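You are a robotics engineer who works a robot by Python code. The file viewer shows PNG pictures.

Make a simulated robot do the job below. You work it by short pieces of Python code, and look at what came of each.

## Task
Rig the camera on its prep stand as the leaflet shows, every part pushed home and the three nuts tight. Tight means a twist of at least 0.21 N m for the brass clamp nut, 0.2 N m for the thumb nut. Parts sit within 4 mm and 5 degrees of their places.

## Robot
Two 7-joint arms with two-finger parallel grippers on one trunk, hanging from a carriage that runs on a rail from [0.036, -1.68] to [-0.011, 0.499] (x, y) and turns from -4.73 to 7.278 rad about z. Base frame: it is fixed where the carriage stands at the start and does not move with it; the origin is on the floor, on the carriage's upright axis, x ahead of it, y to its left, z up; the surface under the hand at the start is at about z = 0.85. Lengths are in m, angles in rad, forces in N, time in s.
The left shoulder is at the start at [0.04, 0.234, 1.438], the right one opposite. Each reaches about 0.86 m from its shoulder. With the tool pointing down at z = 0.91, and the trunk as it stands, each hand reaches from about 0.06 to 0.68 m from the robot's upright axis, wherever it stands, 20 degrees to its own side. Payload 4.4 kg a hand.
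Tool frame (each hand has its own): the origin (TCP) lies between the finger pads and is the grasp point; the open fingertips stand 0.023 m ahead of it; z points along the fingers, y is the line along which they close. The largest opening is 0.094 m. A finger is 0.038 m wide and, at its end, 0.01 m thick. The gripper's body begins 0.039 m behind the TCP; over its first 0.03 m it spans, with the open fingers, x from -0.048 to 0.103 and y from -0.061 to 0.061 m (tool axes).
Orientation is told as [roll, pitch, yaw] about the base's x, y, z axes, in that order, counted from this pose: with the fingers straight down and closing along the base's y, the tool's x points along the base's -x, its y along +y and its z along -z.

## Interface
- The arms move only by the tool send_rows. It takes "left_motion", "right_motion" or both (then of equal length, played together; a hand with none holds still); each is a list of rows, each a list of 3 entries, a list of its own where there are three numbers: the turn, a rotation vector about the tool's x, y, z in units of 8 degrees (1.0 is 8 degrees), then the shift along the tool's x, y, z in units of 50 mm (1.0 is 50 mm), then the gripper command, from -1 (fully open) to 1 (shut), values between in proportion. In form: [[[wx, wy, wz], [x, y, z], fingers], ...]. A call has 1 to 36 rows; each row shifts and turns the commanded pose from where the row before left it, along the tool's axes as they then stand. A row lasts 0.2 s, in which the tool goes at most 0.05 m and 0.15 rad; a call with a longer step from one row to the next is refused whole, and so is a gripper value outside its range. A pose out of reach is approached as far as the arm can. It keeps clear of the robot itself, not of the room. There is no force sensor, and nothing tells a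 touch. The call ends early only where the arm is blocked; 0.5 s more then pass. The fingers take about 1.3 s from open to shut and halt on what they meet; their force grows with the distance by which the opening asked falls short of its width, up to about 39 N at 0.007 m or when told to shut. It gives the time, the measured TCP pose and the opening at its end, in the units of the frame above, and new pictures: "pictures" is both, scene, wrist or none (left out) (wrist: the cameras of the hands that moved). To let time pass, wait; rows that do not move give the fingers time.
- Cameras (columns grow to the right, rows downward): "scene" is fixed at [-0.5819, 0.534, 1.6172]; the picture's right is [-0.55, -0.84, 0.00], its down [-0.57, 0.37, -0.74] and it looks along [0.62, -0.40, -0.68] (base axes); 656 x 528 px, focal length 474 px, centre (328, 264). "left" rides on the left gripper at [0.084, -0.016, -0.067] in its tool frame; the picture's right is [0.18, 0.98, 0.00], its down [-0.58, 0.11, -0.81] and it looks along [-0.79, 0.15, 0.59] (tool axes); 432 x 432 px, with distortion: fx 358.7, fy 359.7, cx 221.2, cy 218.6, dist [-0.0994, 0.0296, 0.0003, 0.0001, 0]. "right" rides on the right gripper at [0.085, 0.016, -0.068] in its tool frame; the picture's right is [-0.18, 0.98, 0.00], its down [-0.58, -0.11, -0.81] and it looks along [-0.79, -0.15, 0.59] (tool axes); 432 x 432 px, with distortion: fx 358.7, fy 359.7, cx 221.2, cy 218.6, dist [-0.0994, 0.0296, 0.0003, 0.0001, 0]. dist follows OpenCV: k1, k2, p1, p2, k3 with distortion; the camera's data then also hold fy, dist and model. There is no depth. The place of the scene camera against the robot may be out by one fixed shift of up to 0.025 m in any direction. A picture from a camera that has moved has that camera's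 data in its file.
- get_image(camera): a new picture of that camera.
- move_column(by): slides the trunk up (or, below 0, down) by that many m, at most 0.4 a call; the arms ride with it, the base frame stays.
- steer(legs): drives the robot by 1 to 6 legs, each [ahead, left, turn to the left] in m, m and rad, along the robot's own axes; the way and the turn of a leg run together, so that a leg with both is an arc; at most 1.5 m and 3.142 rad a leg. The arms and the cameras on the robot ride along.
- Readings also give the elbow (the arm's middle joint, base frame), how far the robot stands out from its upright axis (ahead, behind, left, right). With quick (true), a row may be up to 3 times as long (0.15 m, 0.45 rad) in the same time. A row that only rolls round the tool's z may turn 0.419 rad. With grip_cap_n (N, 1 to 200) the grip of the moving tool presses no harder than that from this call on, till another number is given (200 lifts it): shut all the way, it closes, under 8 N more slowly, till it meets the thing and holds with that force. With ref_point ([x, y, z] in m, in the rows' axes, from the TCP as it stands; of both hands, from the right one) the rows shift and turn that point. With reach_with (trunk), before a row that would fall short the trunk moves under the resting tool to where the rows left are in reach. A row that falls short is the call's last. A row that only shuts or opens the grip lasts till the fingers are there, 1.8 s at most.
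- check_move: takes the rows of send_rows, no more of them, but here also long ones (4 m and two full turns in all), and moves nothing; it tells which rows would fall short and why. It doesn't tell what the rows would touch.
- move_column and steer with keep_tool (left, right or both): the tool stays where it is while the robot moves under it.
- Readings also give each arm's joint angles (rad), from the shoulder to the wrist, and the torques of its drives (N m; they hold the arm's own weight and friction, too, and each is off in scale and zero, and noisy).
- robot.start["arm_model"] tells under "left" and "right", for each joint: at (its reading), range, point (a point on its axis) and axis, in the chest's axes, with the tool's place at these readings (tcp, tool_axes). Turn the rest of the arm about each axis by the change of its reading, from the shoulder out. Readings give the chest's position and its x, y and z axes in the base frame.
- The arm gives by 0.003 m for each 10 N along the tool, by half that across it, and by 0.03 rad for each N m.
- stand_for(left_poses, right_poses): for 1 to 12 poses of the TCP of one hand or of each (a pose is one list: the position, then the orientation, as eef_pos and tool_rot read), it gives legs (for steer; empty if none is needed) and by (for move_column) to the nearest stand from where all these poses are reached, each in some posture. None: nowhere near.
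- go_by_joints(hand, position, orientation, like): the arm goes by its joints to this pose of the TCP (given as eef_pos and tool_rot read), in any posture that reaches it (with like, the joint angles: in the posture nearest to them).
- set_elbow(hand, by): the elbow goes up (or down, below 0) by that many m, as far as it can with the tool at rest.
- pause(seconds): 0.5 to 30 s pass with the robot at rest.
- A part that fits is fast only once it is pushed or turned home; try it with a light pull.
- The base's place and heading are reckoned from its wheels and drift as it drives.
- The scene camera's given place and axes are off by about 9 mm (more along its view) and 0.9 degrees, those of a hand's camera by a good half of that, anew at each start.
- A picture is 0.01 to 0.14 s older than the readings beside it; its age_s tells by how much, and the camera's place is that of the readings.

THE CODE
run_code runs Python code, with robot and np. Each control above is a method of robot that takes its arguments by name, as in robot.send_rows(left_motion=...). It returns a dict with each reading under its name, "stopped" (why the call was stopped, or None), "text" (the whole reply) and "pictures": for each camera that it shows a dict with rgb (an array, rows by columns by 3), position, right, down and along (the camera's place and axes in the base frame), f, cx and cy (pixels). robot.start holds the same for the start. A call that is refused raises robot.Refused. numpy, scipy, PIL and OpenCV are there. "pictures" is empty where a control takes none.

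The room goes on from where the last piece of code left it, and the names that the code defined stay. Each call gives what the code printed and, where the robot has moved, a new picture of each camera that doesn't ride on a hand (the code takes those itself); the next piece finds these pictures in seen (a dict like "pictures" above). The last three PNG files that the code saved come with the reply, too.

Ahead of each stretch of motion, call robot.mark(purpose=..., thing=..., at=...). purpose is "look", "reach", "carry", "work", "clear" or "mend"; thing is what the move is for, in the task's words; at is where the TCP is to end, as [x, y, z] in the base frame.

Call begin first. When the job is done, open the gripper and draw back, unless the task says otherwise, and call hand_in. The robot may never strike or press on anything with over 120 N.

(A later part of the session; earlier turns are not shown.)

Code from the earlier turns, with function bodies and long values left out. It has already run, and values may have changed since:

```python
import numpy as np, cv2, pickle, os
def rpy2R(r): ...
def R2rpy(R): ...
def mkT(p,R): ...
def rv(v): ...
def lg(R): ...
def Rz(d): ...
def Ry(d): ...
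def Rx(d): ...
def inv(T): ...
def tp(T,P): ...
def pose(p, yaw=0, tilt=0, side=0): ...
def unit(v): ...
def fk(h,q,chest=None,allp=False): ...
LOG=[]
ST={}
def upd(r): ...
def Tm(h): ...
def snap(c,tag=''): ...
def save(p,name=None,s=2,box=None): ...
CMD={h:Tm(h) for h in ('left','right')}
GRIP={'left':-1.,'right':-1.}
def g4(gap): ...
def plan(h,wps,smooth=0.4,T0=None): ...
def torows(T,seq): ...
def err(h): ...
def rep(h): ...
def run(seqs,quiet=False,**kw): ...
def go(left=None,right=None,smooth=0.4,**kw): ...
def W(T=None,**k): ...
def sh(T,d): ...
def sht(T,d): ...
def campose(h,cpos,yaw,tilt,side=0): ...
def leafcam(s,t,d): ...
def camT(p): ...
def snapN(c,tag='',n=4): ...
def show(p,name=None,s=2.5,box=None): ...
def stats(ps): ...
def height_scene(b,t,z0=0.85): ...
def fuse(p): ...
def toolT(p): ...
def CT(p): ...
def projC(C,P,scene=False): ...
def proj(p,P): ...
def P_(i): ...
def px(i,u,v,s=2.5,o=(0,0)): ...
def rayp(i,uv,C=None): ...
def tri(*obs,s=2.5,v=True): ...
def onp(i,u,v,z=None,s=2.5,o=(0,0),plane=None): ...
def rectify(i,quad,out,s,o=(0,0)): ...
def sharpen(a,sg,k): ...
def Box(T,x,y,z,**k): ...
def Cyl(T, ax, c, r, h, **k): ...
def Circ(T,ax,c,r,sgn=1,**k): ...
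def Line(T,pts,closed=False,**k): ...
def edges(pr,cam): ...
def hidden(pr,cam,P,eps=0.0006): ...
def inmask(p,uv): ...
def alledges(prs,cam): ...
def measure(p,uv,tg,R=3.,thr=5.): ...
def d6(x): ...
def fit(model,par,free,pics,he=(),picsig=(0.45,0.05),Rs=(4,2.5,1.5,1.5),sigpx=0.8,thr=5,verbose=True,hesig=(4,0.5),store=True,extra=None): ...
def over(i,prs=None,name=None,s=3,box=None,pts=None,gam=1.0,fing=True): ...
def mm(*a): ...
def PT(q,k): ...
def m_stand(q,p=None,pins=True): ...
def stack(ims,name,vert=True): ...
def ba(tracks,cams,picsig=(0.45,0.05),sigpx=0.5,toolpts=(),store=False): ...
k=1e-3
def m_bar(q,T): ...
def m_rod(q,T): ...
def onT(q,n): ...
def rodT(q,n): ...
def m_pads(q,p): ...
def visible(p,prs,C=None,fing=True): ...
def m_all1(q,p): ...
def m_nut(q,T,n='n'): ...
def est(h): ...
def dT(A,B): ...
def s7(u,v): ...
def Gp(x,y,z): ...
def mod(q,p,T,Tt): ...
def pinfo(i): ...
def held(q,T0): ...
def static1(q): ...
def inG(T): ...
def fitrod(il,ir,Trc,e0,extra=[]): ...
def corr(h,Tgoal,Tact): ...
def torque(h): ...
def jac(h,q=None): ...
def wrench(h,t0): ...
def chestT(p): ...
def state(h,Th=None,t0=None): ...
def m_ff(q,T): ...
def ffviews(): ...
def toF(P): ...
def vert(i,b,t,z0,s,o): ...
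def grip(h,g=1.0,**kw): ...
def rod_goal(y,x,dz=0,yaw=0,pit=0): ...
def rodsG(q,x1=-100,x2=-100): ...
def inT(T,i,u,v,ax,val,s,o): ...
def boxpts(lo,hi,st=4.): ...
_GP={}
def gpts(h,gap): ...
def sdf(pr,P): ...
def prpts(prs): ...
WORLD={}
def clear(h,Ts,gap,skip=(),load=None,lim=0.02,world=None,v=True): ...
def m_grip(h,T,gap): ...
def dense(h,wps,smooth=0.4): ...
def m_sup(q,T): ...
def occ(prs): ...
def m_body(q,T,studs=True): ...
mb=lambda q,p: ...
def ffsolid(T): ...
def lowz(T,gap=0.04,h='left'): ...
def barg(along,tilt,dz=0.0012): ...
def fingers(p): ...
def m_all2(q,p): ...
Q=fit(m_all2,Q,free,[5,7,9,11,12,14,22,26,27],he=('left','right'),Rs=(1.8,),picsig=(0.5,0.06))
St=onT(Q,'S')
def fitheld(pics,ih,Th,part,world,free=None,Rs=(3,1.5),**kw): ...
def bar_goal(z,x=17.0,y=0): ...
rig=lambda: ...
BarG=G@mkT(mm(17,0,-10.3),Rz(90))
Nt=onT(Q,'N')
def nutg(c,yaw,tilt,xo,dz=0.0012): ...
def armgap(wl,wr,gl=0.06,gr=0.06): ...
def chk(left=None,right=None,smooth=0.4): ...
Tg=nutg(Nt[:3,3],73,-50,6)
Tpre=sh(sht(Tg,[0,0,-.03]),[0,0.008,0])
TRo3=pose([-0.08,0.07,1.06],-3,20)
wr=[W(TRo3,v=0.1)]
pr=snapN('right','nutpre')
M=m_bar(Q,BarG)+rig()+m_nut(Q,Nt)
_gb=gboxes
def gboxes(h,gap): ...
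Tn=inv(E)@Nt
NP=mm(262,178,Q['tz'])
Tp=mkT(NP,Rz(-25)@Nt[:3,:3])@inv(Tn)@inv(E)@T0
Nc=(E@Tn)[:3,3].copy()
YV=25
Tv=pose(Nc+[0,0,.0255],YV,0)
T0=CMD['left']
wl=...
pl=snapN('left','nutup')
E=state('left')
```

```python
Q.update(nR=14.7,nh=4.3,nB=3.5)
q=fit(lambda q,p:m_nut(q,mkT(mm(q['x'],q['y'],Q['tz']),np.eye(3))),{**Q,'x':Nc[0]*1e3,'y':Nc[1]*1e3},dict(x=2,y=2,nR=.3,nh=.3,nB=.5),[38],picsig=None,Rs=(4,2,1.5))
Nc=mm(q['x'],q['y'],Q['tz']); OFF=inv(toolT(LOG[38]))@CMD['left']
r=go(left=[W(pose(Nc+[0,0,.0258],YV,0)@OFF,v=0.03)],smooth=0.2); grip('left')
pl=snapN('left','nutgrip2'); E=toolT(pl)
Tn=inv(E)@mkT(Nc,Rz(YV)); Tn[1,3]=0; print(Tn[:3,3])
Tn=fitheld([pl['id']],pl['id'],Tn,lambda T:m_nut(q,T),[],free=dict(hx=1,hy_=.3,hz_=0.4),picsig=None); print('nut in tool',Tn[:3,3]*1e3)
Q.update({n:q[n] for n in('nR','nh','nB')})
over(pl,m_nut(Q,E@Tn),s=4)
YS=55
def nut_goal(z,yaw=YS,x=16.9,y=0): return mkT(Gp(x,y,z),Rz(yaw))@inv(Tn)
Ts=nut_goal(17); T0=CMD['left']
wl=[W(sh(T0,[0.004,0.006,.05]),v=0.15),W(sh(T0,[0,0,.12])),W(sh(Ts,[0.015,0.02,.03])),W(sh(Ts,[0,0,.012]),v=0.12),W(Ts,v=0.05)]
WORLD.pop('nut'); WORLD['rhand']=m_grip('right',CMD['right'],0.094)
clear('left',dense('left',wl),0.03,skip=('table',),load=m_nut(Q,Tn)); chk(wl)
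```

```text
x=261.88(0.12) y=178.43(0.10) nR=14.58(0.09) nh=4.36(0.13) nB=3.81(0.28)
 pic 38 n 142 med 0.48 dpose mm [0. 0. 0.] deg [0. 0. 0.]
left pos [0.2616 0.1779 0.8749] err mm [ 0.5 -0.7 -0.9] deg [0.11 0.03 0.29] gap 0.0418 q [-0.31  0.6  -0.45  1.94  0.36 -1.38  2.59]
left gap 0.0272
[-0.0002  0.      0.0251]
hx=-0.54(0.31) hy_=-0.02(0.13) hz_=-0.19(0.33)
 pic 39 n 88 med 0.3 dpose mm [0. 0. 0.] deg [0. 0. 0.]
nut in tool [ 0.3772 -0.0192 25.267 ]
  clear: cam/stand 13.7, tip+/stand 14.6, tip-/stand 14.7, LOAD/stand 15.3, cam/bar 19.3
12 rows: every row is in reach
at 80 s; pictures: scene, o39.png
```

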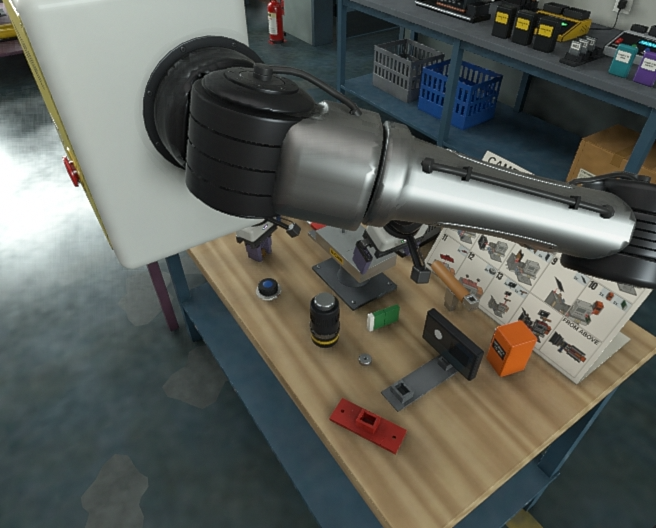

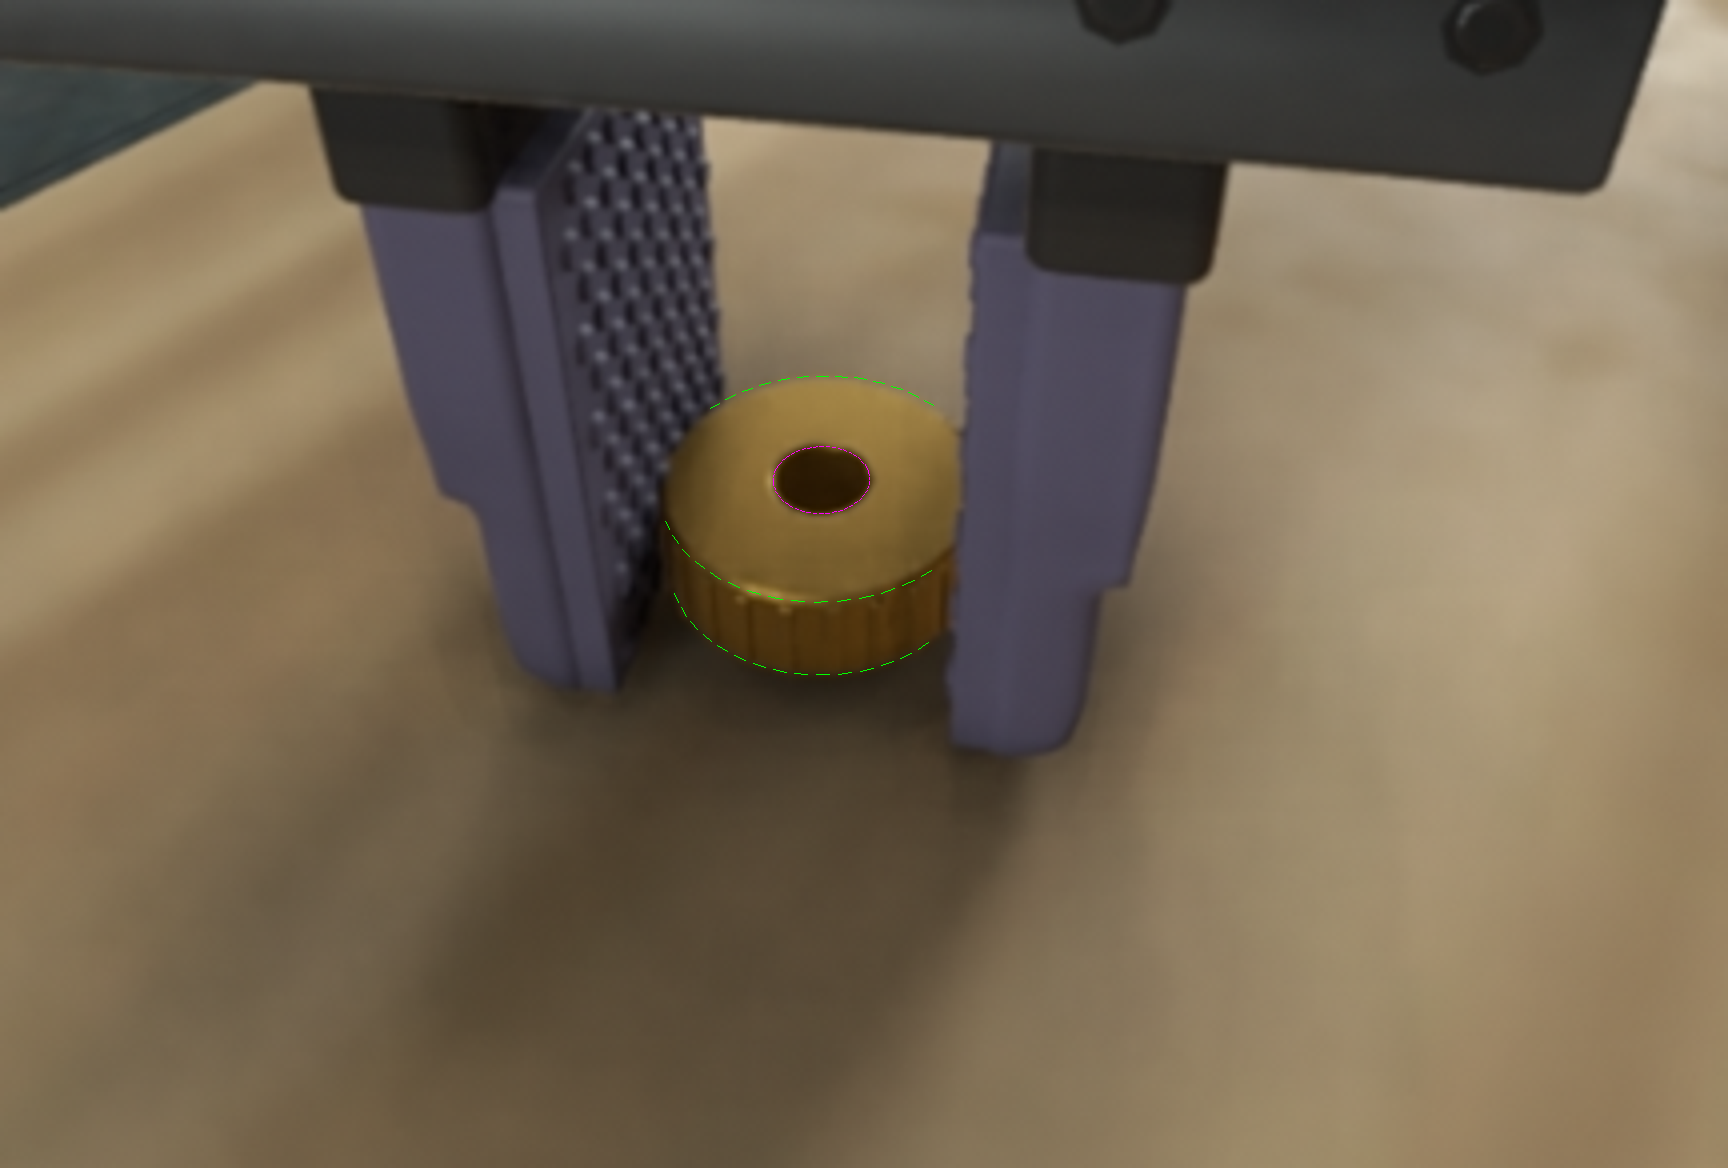

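```python
robot.mark(purpose='carry',thing='brass clamp nut',at=Ts[:3,3].tolist())
r=go(wl)
pl=snapN('left','nutstage'); pr=snapN('right','nutstage'); print(ST['text'].split('\n')[11:13])
rig=lambda: m_stand(Q)+rodsG(Q)+m_bar(Q,BarG)
Tn2=fitheld([pl['id'],pr['id']],pl['id'],Tn,lambda T:m_nut(Q,T),lambda p:rig()+m_sup(Q,St)+(m_grip('left',p['all'][pl['id']],.029) if p['cam']=='right' else []),free=dict(hx=.4,hy_=.2,hz_=0.4))
print('nut',inG(toolT(pl)@Tn2),'tool-cmd',dT(toolT(pl),CMD['left']))
M=m_nut(Q,toolT(pl)@Tn2)+rig(); over(pl,M,s=4); over(pr,M,s=10,box=(130,170,290,280))
```

```text
left pos [0.1667 0.0326 1.0044] err mm [ 0.3 -0.4  0.8] deg [0.02 0.18 0.03] gap 0.0272 q [ 0.05  0.15 -0.29  1.96  0.18 -1.96  2.89]
['right_joint torques: [15.42, -1.89, 8.36, 2.42, 0.05, 0.51, -0.25]', 'right_elbow: [-0.4379, 0.0748, 1.337]']
hx=0.03(0.23) hy_=0.02(0.12) hz_=-0.26(0.25)
 pic 40 n 410 med 0.44 dpose mm [ 0.16 -0.53  0.67] deg [ 0.   -0.09  0.06]
 pic 41 n 736 med 0.37 dpose mm [-1.1  -0.65  0.67] deg [-0.   -0.02  0.01]
nut (array([17.51, -0.84, 17.92]), array([ 0.07,  0.06, 53.77])) tool-cmd (array([ 0.66, -0.88,  1.18]), array([0.03, 0.08, 0.01]))
at 83 s; pictures: scene, o40.png, o41.png
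```

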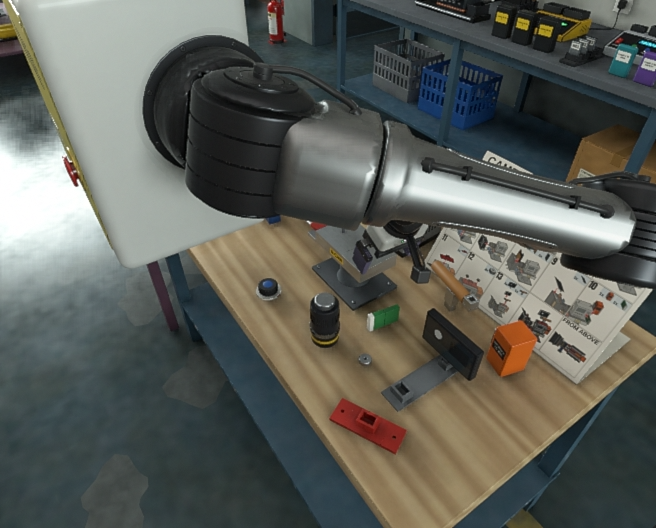

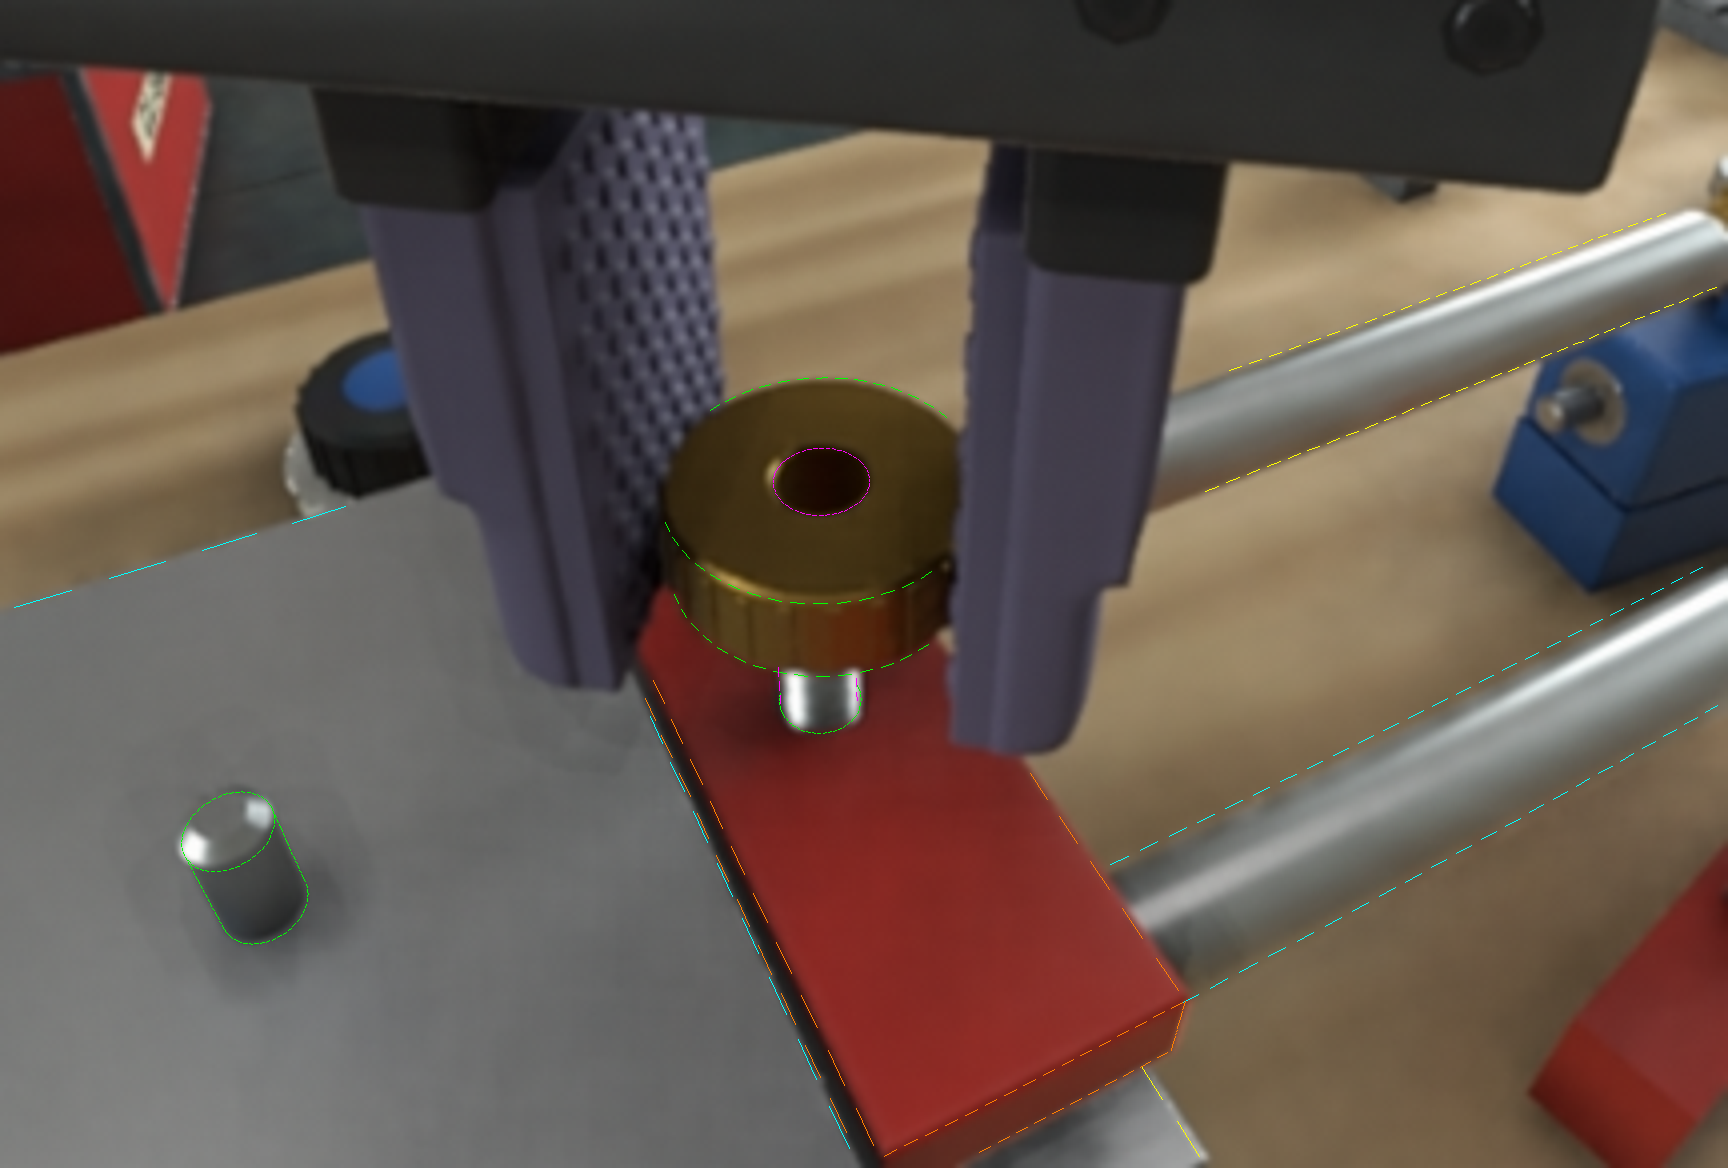

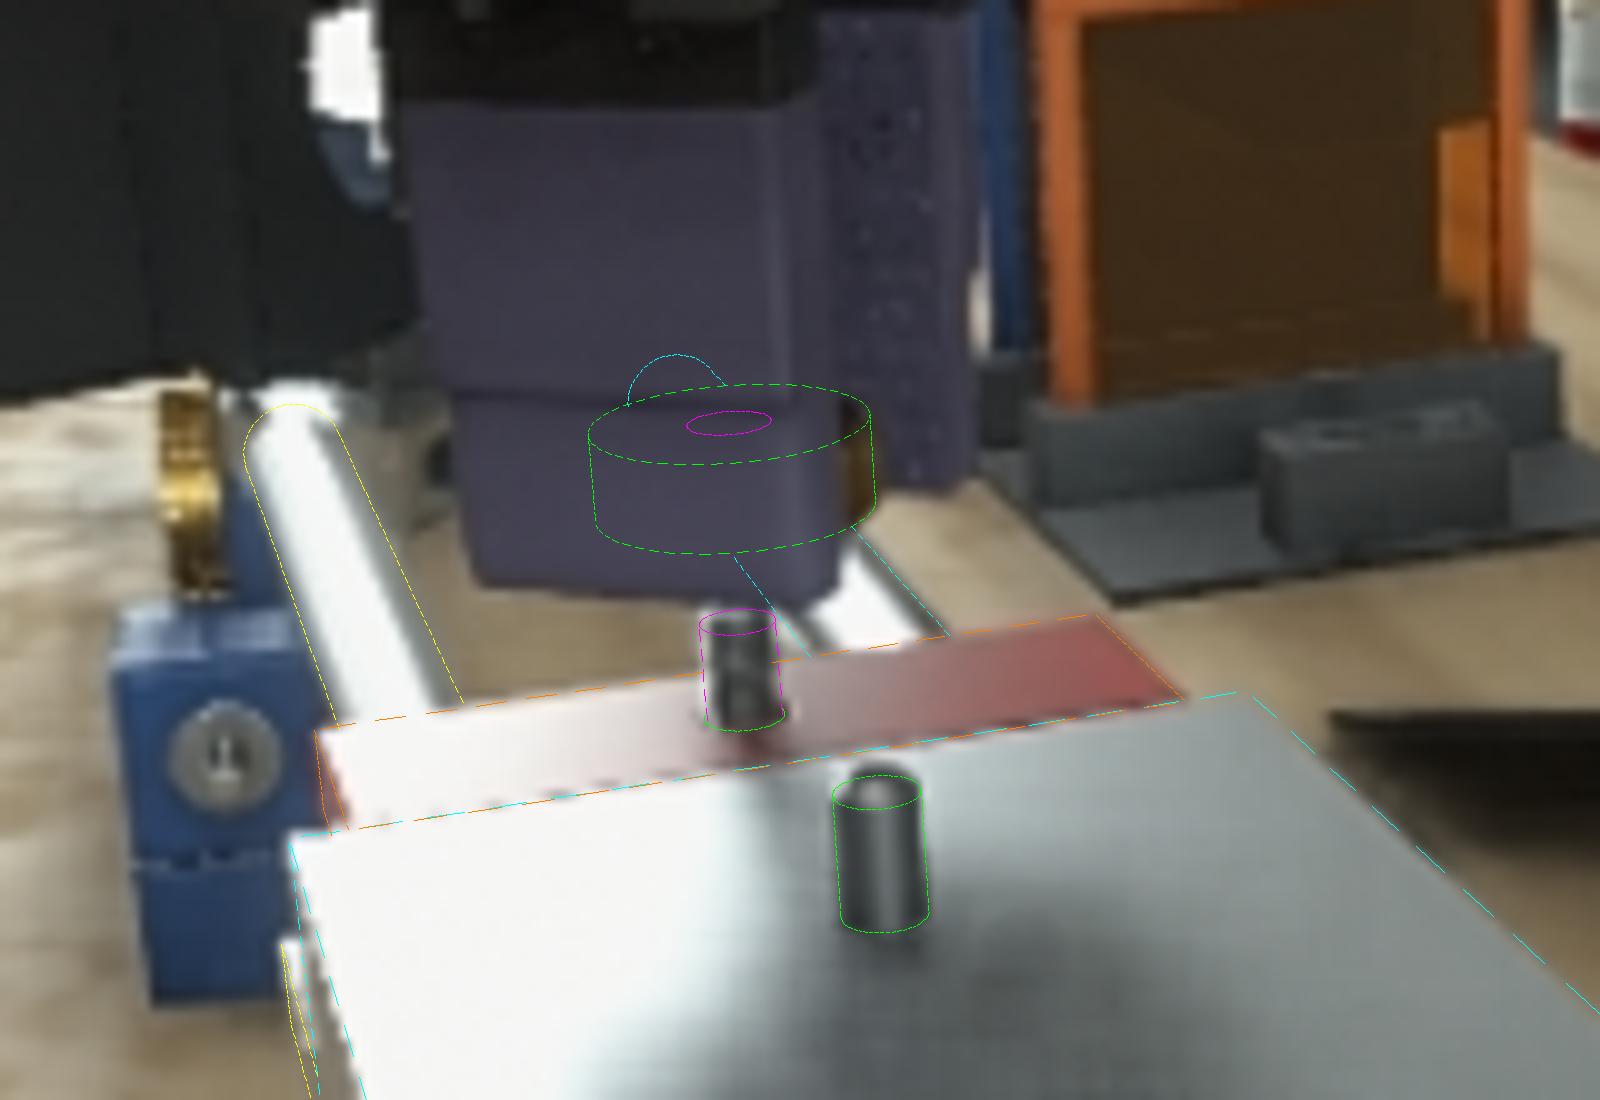

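```python
Tn=Tn2; OFF=inv(toolT(LOG[40]))@CMD['left']; t0=torque('left')
robot.mark(purpose='work',thing='brass clamp nut',at=nut_goal(0)[:3,3].tolist())
r=go(left=[W(nut_goal(13)@OFF,v=0.015),W(nut_goal(5.5)@OFF,v=0.015)],smooth=0.2)
E=state('left',Tn,t0); print([l for l in ST['text'].split('\n') if 'allow' in l],torque('left'))
pl=snapN('left','nuton'); over(pl,m_nut(Q,E@Tn)+rig(),s=4)
```

```text
left pos [0.1669 0.034  0.9907] err mm [ 1.2  0.1 -0.5] deg [-0.05 -0.09 -0.01] gap 0.0272 q [ 0.01  0.02 -0.19  1.94  0.02 -1.94  2.73]
left fused-cmd [ 0.95  0.21 -0.37] [-0.05 -0.07 -0.02] part [17.28  1.05  3.95] [-0.15 -0.1  53.72] F [-4.54 -0.81 -0.47  0.13 -0.68  0.05]
["left joints allow a turn about the tool's z of: [6.283, -0.524]"] [ 7.4  -2.04 -2.18  4.62 -0.28  0.02  0.04]
at 84 s; pictures: scene, o42.png
```

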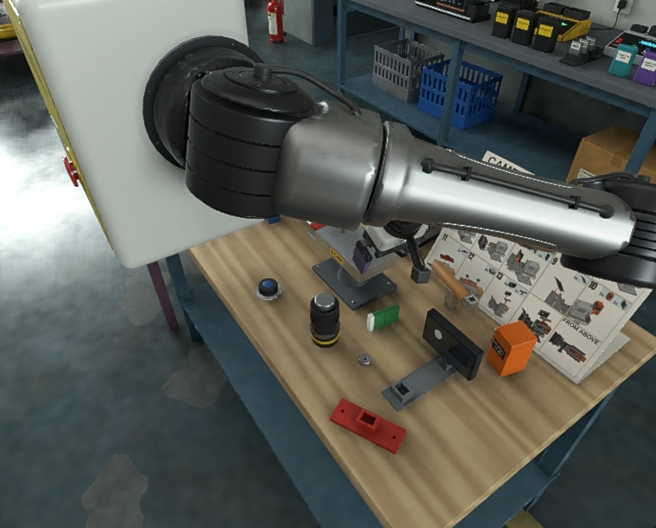

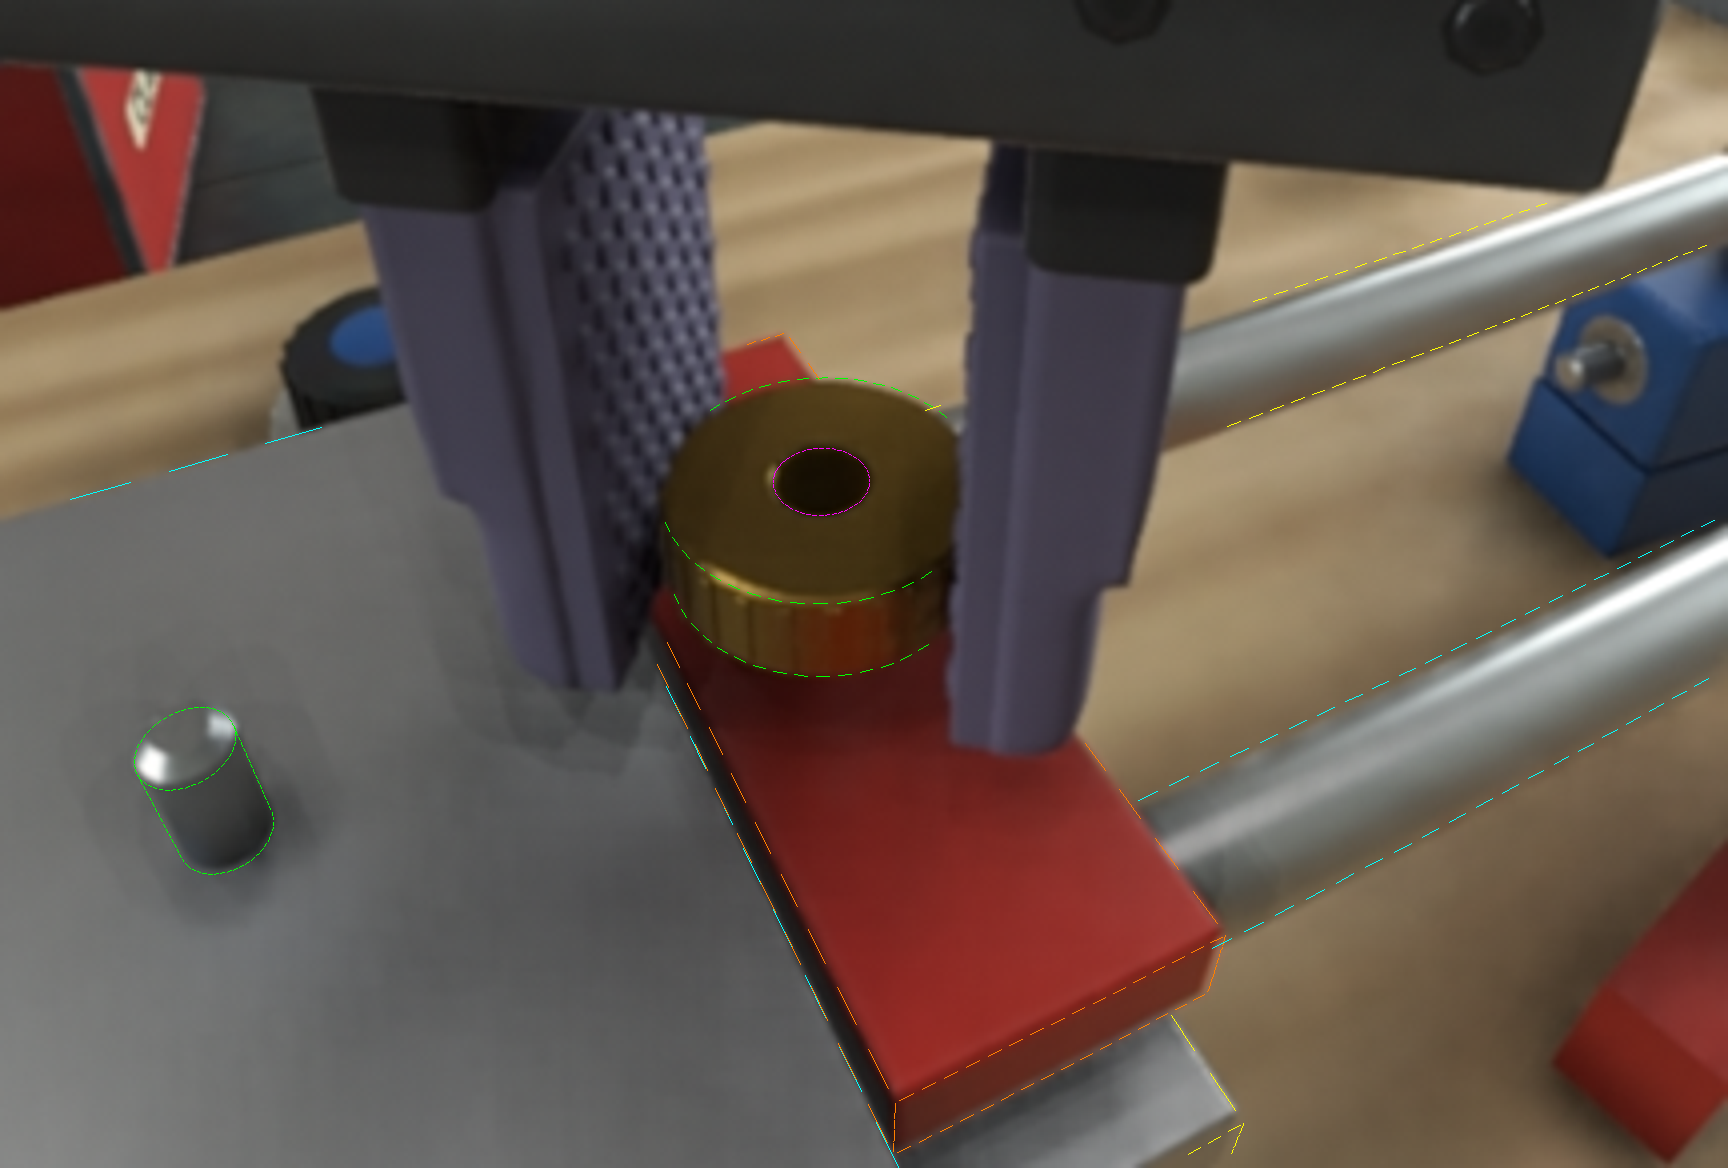

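```python
r=go(left=[W(nut_goal(2.0)@OFF,v=0.01)],smooth=0.2)
E=state('left',Tn,t0); print(torque('left'))
pl=snapN('left','nuton2'); pr=snapN('right','nuton2')
Tn3=fitheld([pl['id']],pl['id'],Tn,lambda T:m_nut(Q,T),rig(),free=dict(hx=.4,hy_=.2,hz_=0.6)); print(inG(toolT(pl)@Tn3))
over(pl,m_nut(Q,toolT(pl)@Tn3)+rig(),s=4)
```

```text
left pos [0.1669 0.034  0.9907] err mm [1.2 0.1 3. ] deg [-0.05 -0.09 -0.01] gap 0.0272 q [ 0.   -0.05 -0.13  1.94 -0.05 -1.94  2.65]
left fused-cmd [ 0.86 -0.04  3.43] [-0.03 -0.07 -0.02] part [17.19  0.81  4.25] [-0.13 -0.12 53.72] F [ -6.92  -4.03 -10.37  -0.2   -0.66   0.08]
[ 5.93 -1.62 -3.48  2.    0.05  0.91  0.14]
hx=0.10(0.27) hy_=-0.00(0.13) hz_=-0.26(0.29)
 pic 43 n 363 med 0.5 dpose mm [-0.11  0.19  0.2 ] deg [ 0.03 -0.07  0.11]
(array([17.18,  1.09,  4.19]), array([-0.14, -0.2 , 53.83]))
at 85 s; pictures: scene, o43.png
```

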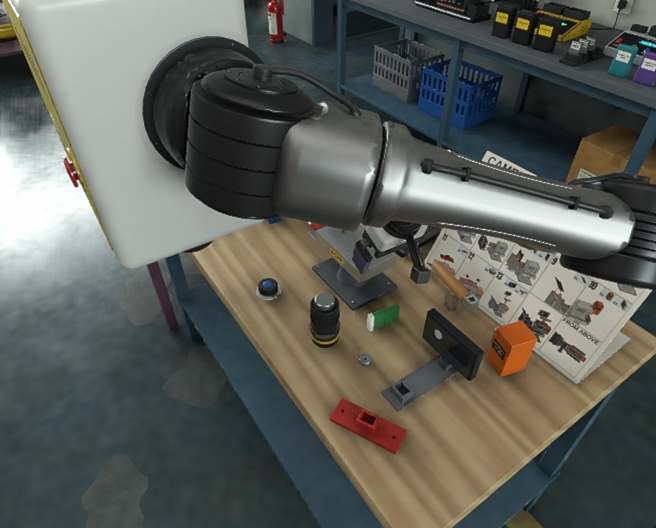

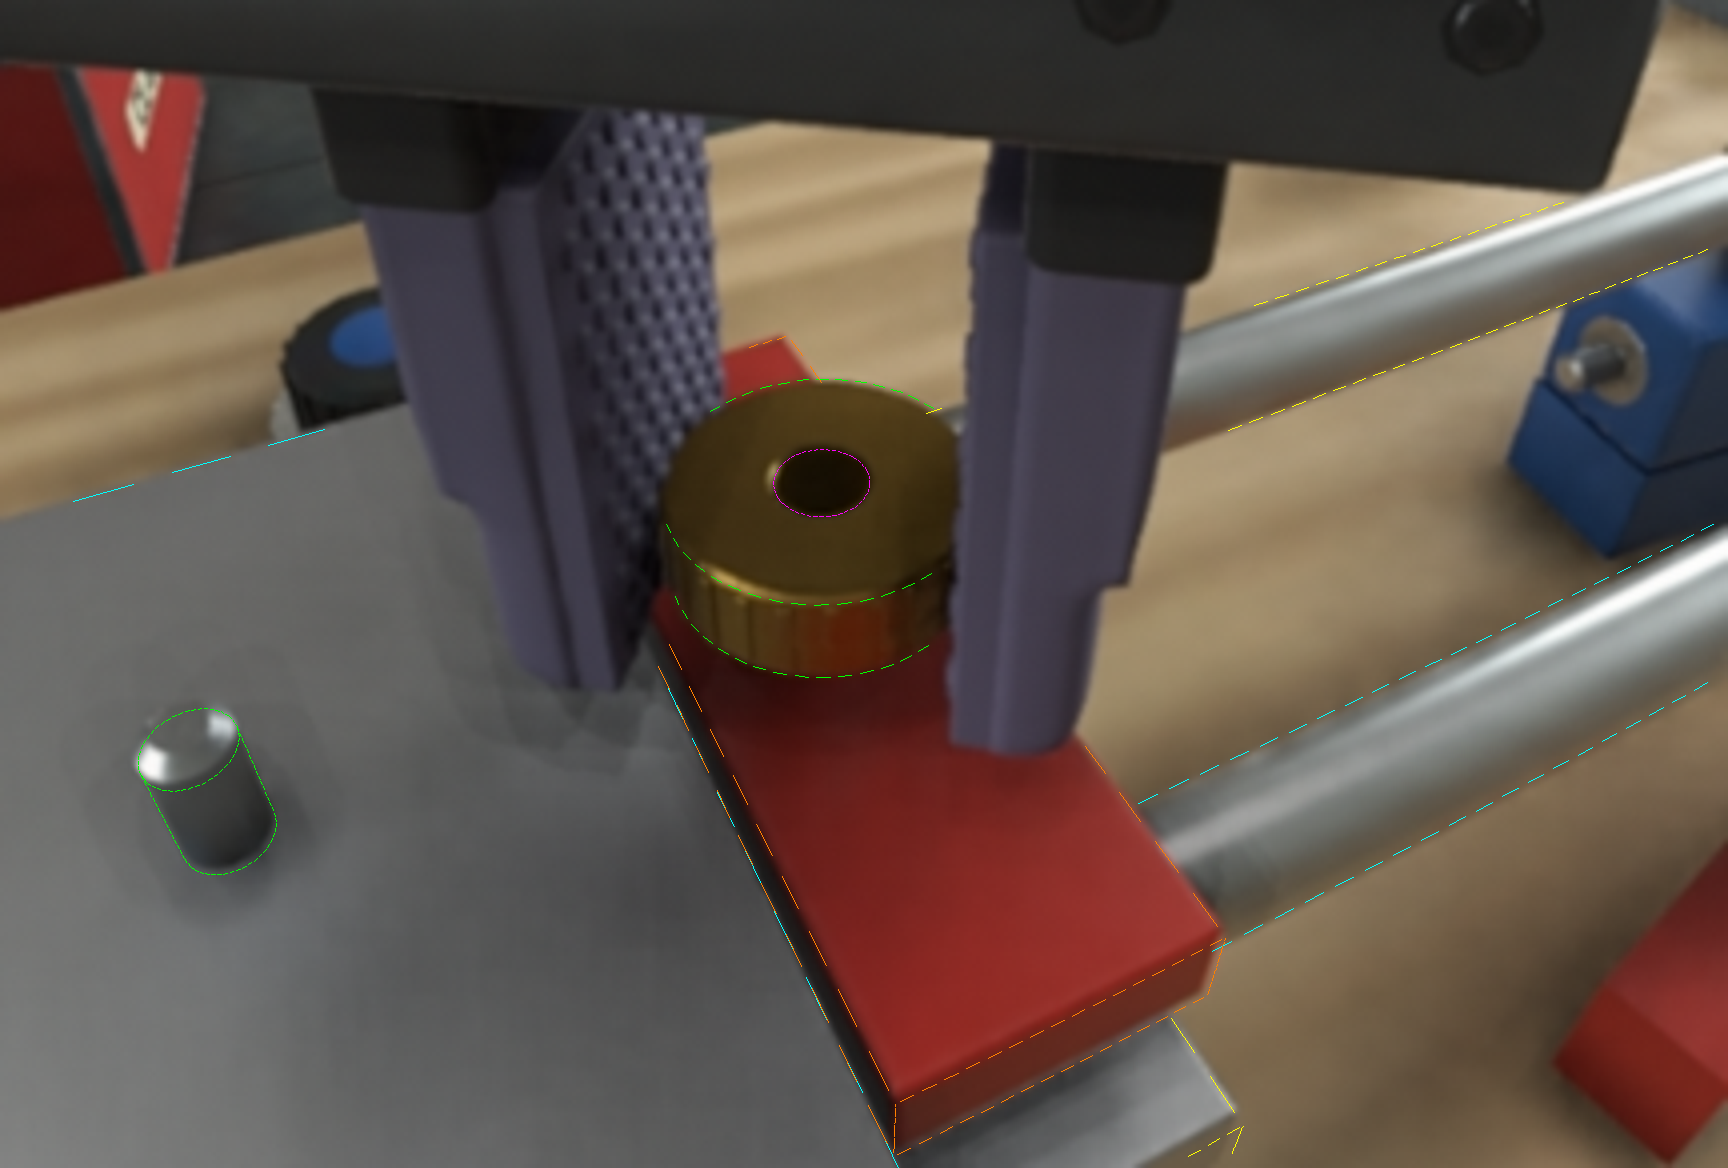

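```python
def roll(h,ang,g=None,step=0.40,ease=True,**kw):
    n=int(np.ceil(abs(ang)/step))+(1 if ease else 0); w=np.ones(n)
    if ease and n>2: w[0]=w[-1]=0.5
    w=w/w.sum()*ang; seq=[]; T=CMD[h]; g=GRIP[h] if g is None else g
    for a in w: T=T@mkT([0,0,0],rv([0,0,a])); seq.append((T,g))
    rows=[[[0,0,float(a/np.radians(8))],[0,0,0],float(g)] for a in w]
    r=robot.send_rows(**{h+'_motion':rows},**kw); upd(r); ST['text']=r['text']; CMD[h]=T; GRIP[h]=g
    if r['stopped']: print('STOPPED',r['text'])
    return r
def allow(): print([l for l in ST['text'].split('\n') if 'allow' in l])
Tn=Tn3
r=roll('left',5.3,grip_cap_n=20); rep('left'); E=state('left',Tn,t0); print(torque('left')); allow()
pl=snapN('left','nutturn1'); over(pl,m_nut(Q,E@Tn)+rig(),s=4)
```

```text
left pos [0.1656 0.0334 0.9899] err mm [-0.1 -0.5  2.2] deg [-0.16  0.28  0.09] gap 0.0279 q [ 0.73  0.74 -1.38  1.94  0.86 -1.42 -1.57]
left fused-cmd [-0.04 -0.52  2.42] [-0.19  0.23  0.13] part [16.43  0.32  2.98] [  0.04   0.31 110.2 ] F [  7.12 -13.54   2.36   2.29   1.14   0.  ]
[11.91  3.93  2.62  1.39 -0.14 -0.04  0.07]
["left joints allow a turn about the tool's z of: [1.571, -5.76]"]
at 88 s; pictures: scene, o45.png
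```

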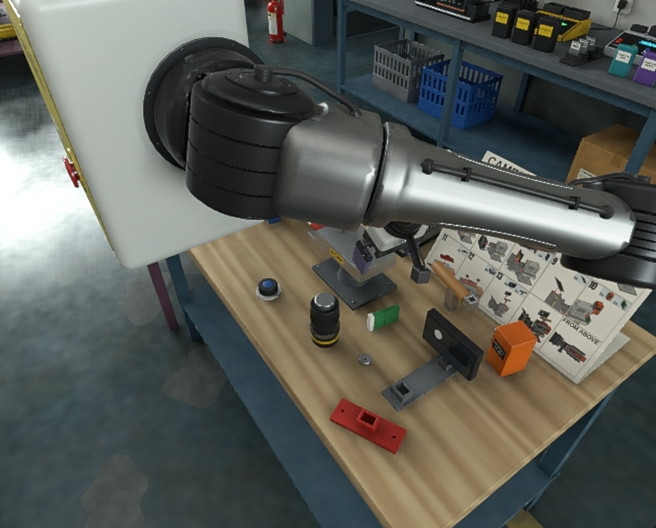

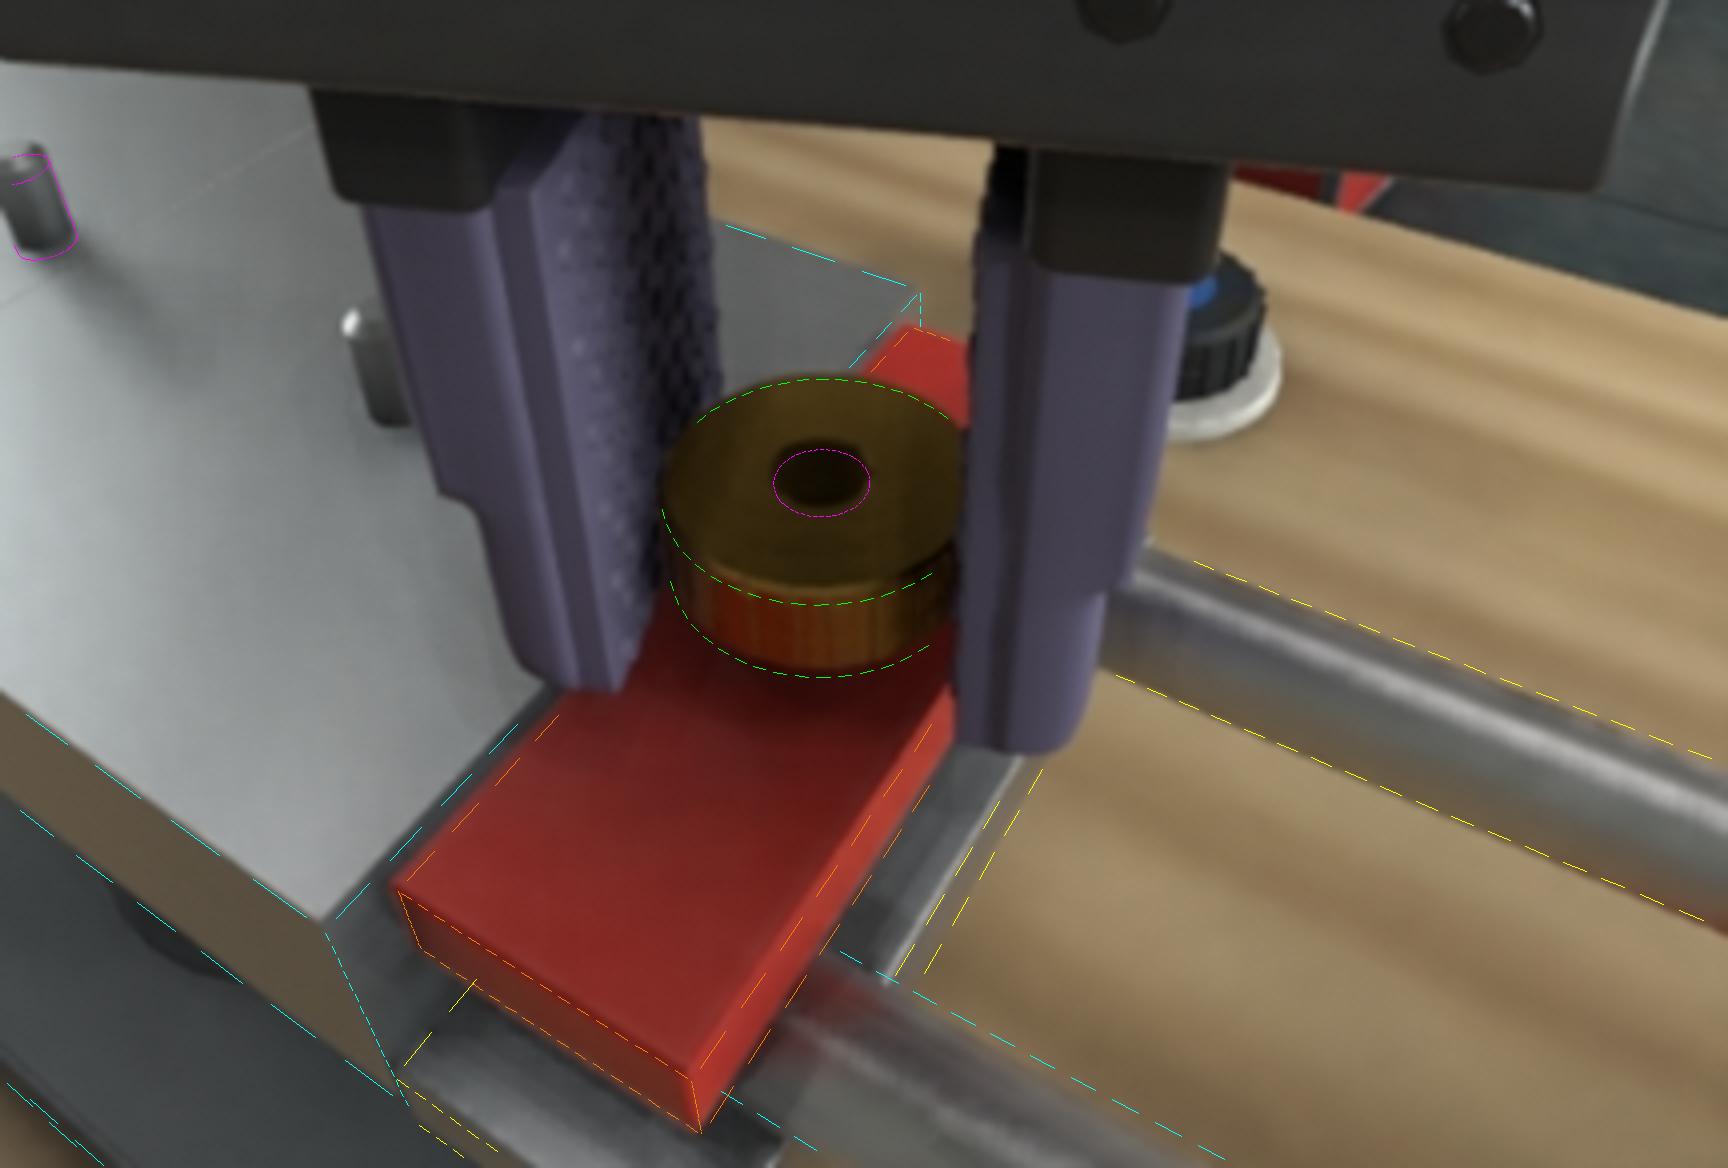

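```python
def nutz(ids,z0,v=False):
    q=fit(lambda q,p:m_nut(Q,mkT(Gp(q['x'],q['y'],q['z']),np.eye(3)))+rig(),dict(x=17,y=0,z=z0),dict(x=.25,y=.25,z=3),ids,picsig=(0.7,0.1),Rs=(3.5,2,1.5),verbose=v); return q
for i in (43,45):
    q=nutz([i],3.5,True); print(i,'nut in tool',tp(inv(toolT(LOG[i])),Gp(q['x'],q['y'],q['z']))*1e3,'tool in rig',inG(toolT(LOG[i]))[0])
pr=snapN('right','nutturn1'); stack([over(i,None,s=9,box=(160,180,260,260),name=False) for i in (44,pr['id'])],'a.png',vert=False)
```

```text
x=16.91(0.14) y=0.13(0.23) z=4.70(0.29)
 pic 43 n 371 med 0.43 dpose mm [-0.14 -0.05 -0.05] deg [ 0.09 -0.19  0.24]
43 nut in tool [ 1.0104 -0.2165 25.0249] tool in rig [17.2   1.07 29.72]
x=17.00(0.17) y=0.12(0.20) z=4.17(0.28)
 pic 45 n 308 med 0.41 dpose mm [ 0.94 -0.36  0.45] deg [ 0.09 -0.14  0.09]
45 nut in tool [-0.0317  0.346  25.0482] tool in rig [17.35  0.27 29.22]
at 88 s; pictures: a.png
```

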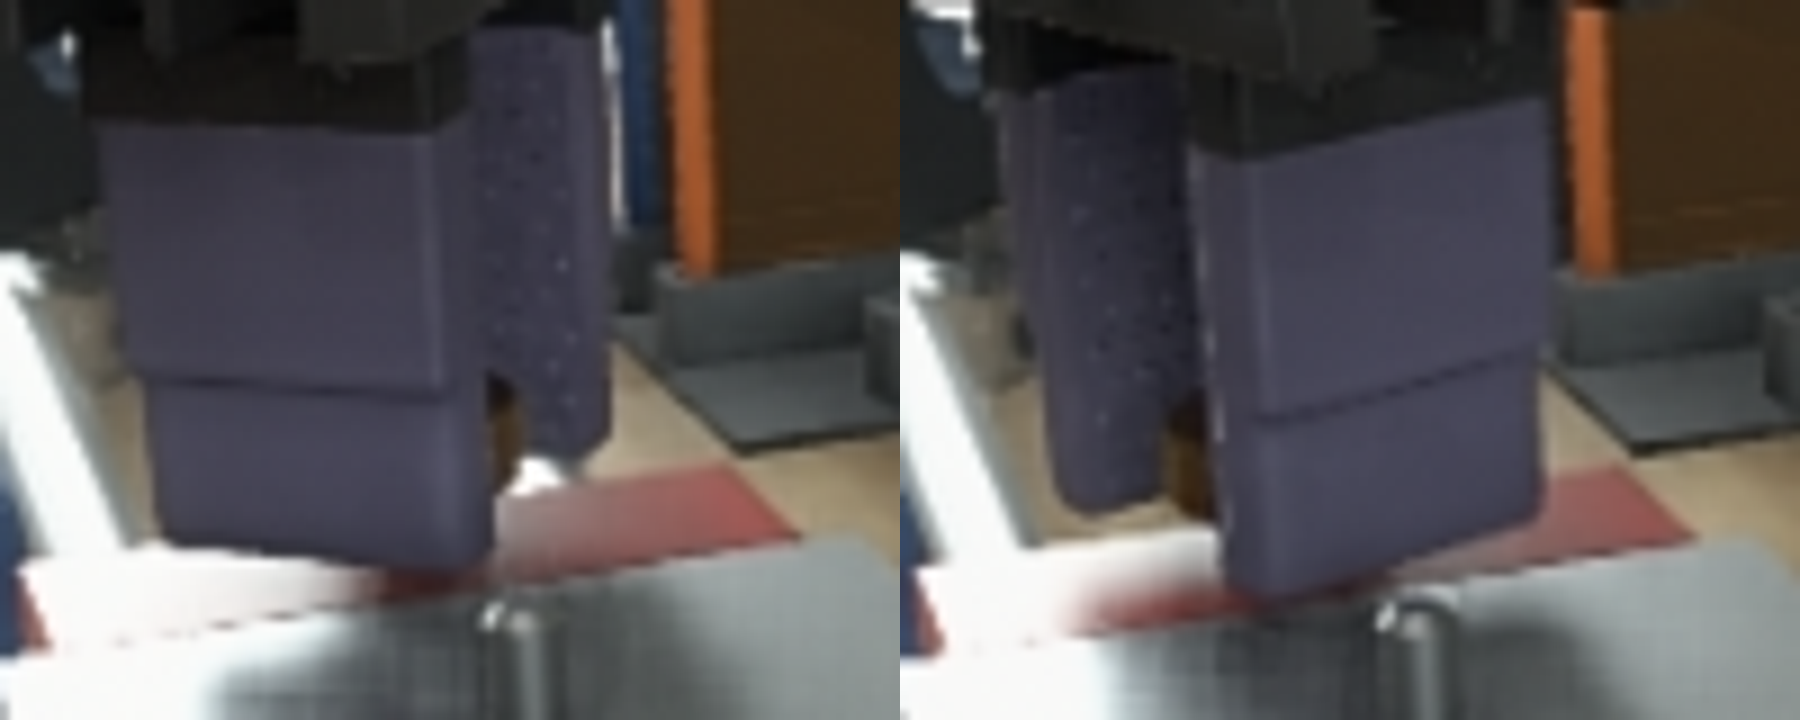

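```python
def rollrows(ang,g,step=0.41):
    n=int(np.ceil(abs(ang)/step))+1; w=np.ones(n); w[0]=w[-1]=0.5; w=w/w.sum()*ang
    return [[[0,0,float(a/np.radians(8))],[0,0,0],float(g)] for a in w]
def stroke(h,back,fwd,gopen,dz=0.,cap=20):
    z=[[0,0,0],[0,0,0]]; go_=g4(gopen)
    rows=[z+[go_]]+rollrows(-back,go_)
    if dz: rows.append([[0,0,0],[0,0,dz/0.05],go_])
    rows+=[z+[1.0]]+rollrows(fwd,1.0)
    r=robot.send_rows(**{h+'_motion':rows},grip_cap_n=cap); upd(r); ST['text']=r['text']; GRIP[h]=1.
    CMD[h]=CMD[h]@mkT([0,0,dz],rv([0,0,fwd-back]))
    if r['stopped']: print('STOPPED',r['text'])
    rep(h); print('torque',torque(h)); return r
r=roll('left',0.9); rep('left'); allow()
r=stroke('left',5.7,5.7,0.037); allow()
pl=snapN('left','nutturn2'); q=nutz([pl['id']],2.8,True); print('tool in rig',inG(toolT(pl))[0])
over(pl,m_nut(Q,mkT(Gp(q['x'],q['y'],q['z']),np.eye(3)))+rig(),s=3)
```

```text
left pos [0.1659 0.0333 0.9896] err mm [ 0.2 -0.6  1.9] deg [-0.07 -0.14  0.03] gap 0.0279 q [ 0.87  0.75 -1.57  1.93  0.91 -1.33 -2.4 ]
["left joints allow a turn about the tool's z of: [0.698, -6.283]"]
left pos [0.1671 0.0329 0.9868] err mm [ 1.4 -1.  -0.9] deg [ 0.04 -0.07  0.15] gap 0.0279 q [ 0.87  0.75 -1.57  1.93  0.91 -1.32 -2.4 ]
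torque [13.93  2.92  4.7   2.61 -0.04 -0.16  0.13]
["left joints allow a turn about the tool's z of: [0.698, -6.283]"]
x=17.08(0.13) y=0.10(0.23) z=2.49(0.27)
 pic 47 n 326 med 0.38 dpose mm [-0.41 -0.11 -0.31] deg [ 0.09 -0.18  0.13]
tool in rig [17.13  0.38 25.44]
at 98 s; pictures: scene, o47.png
```

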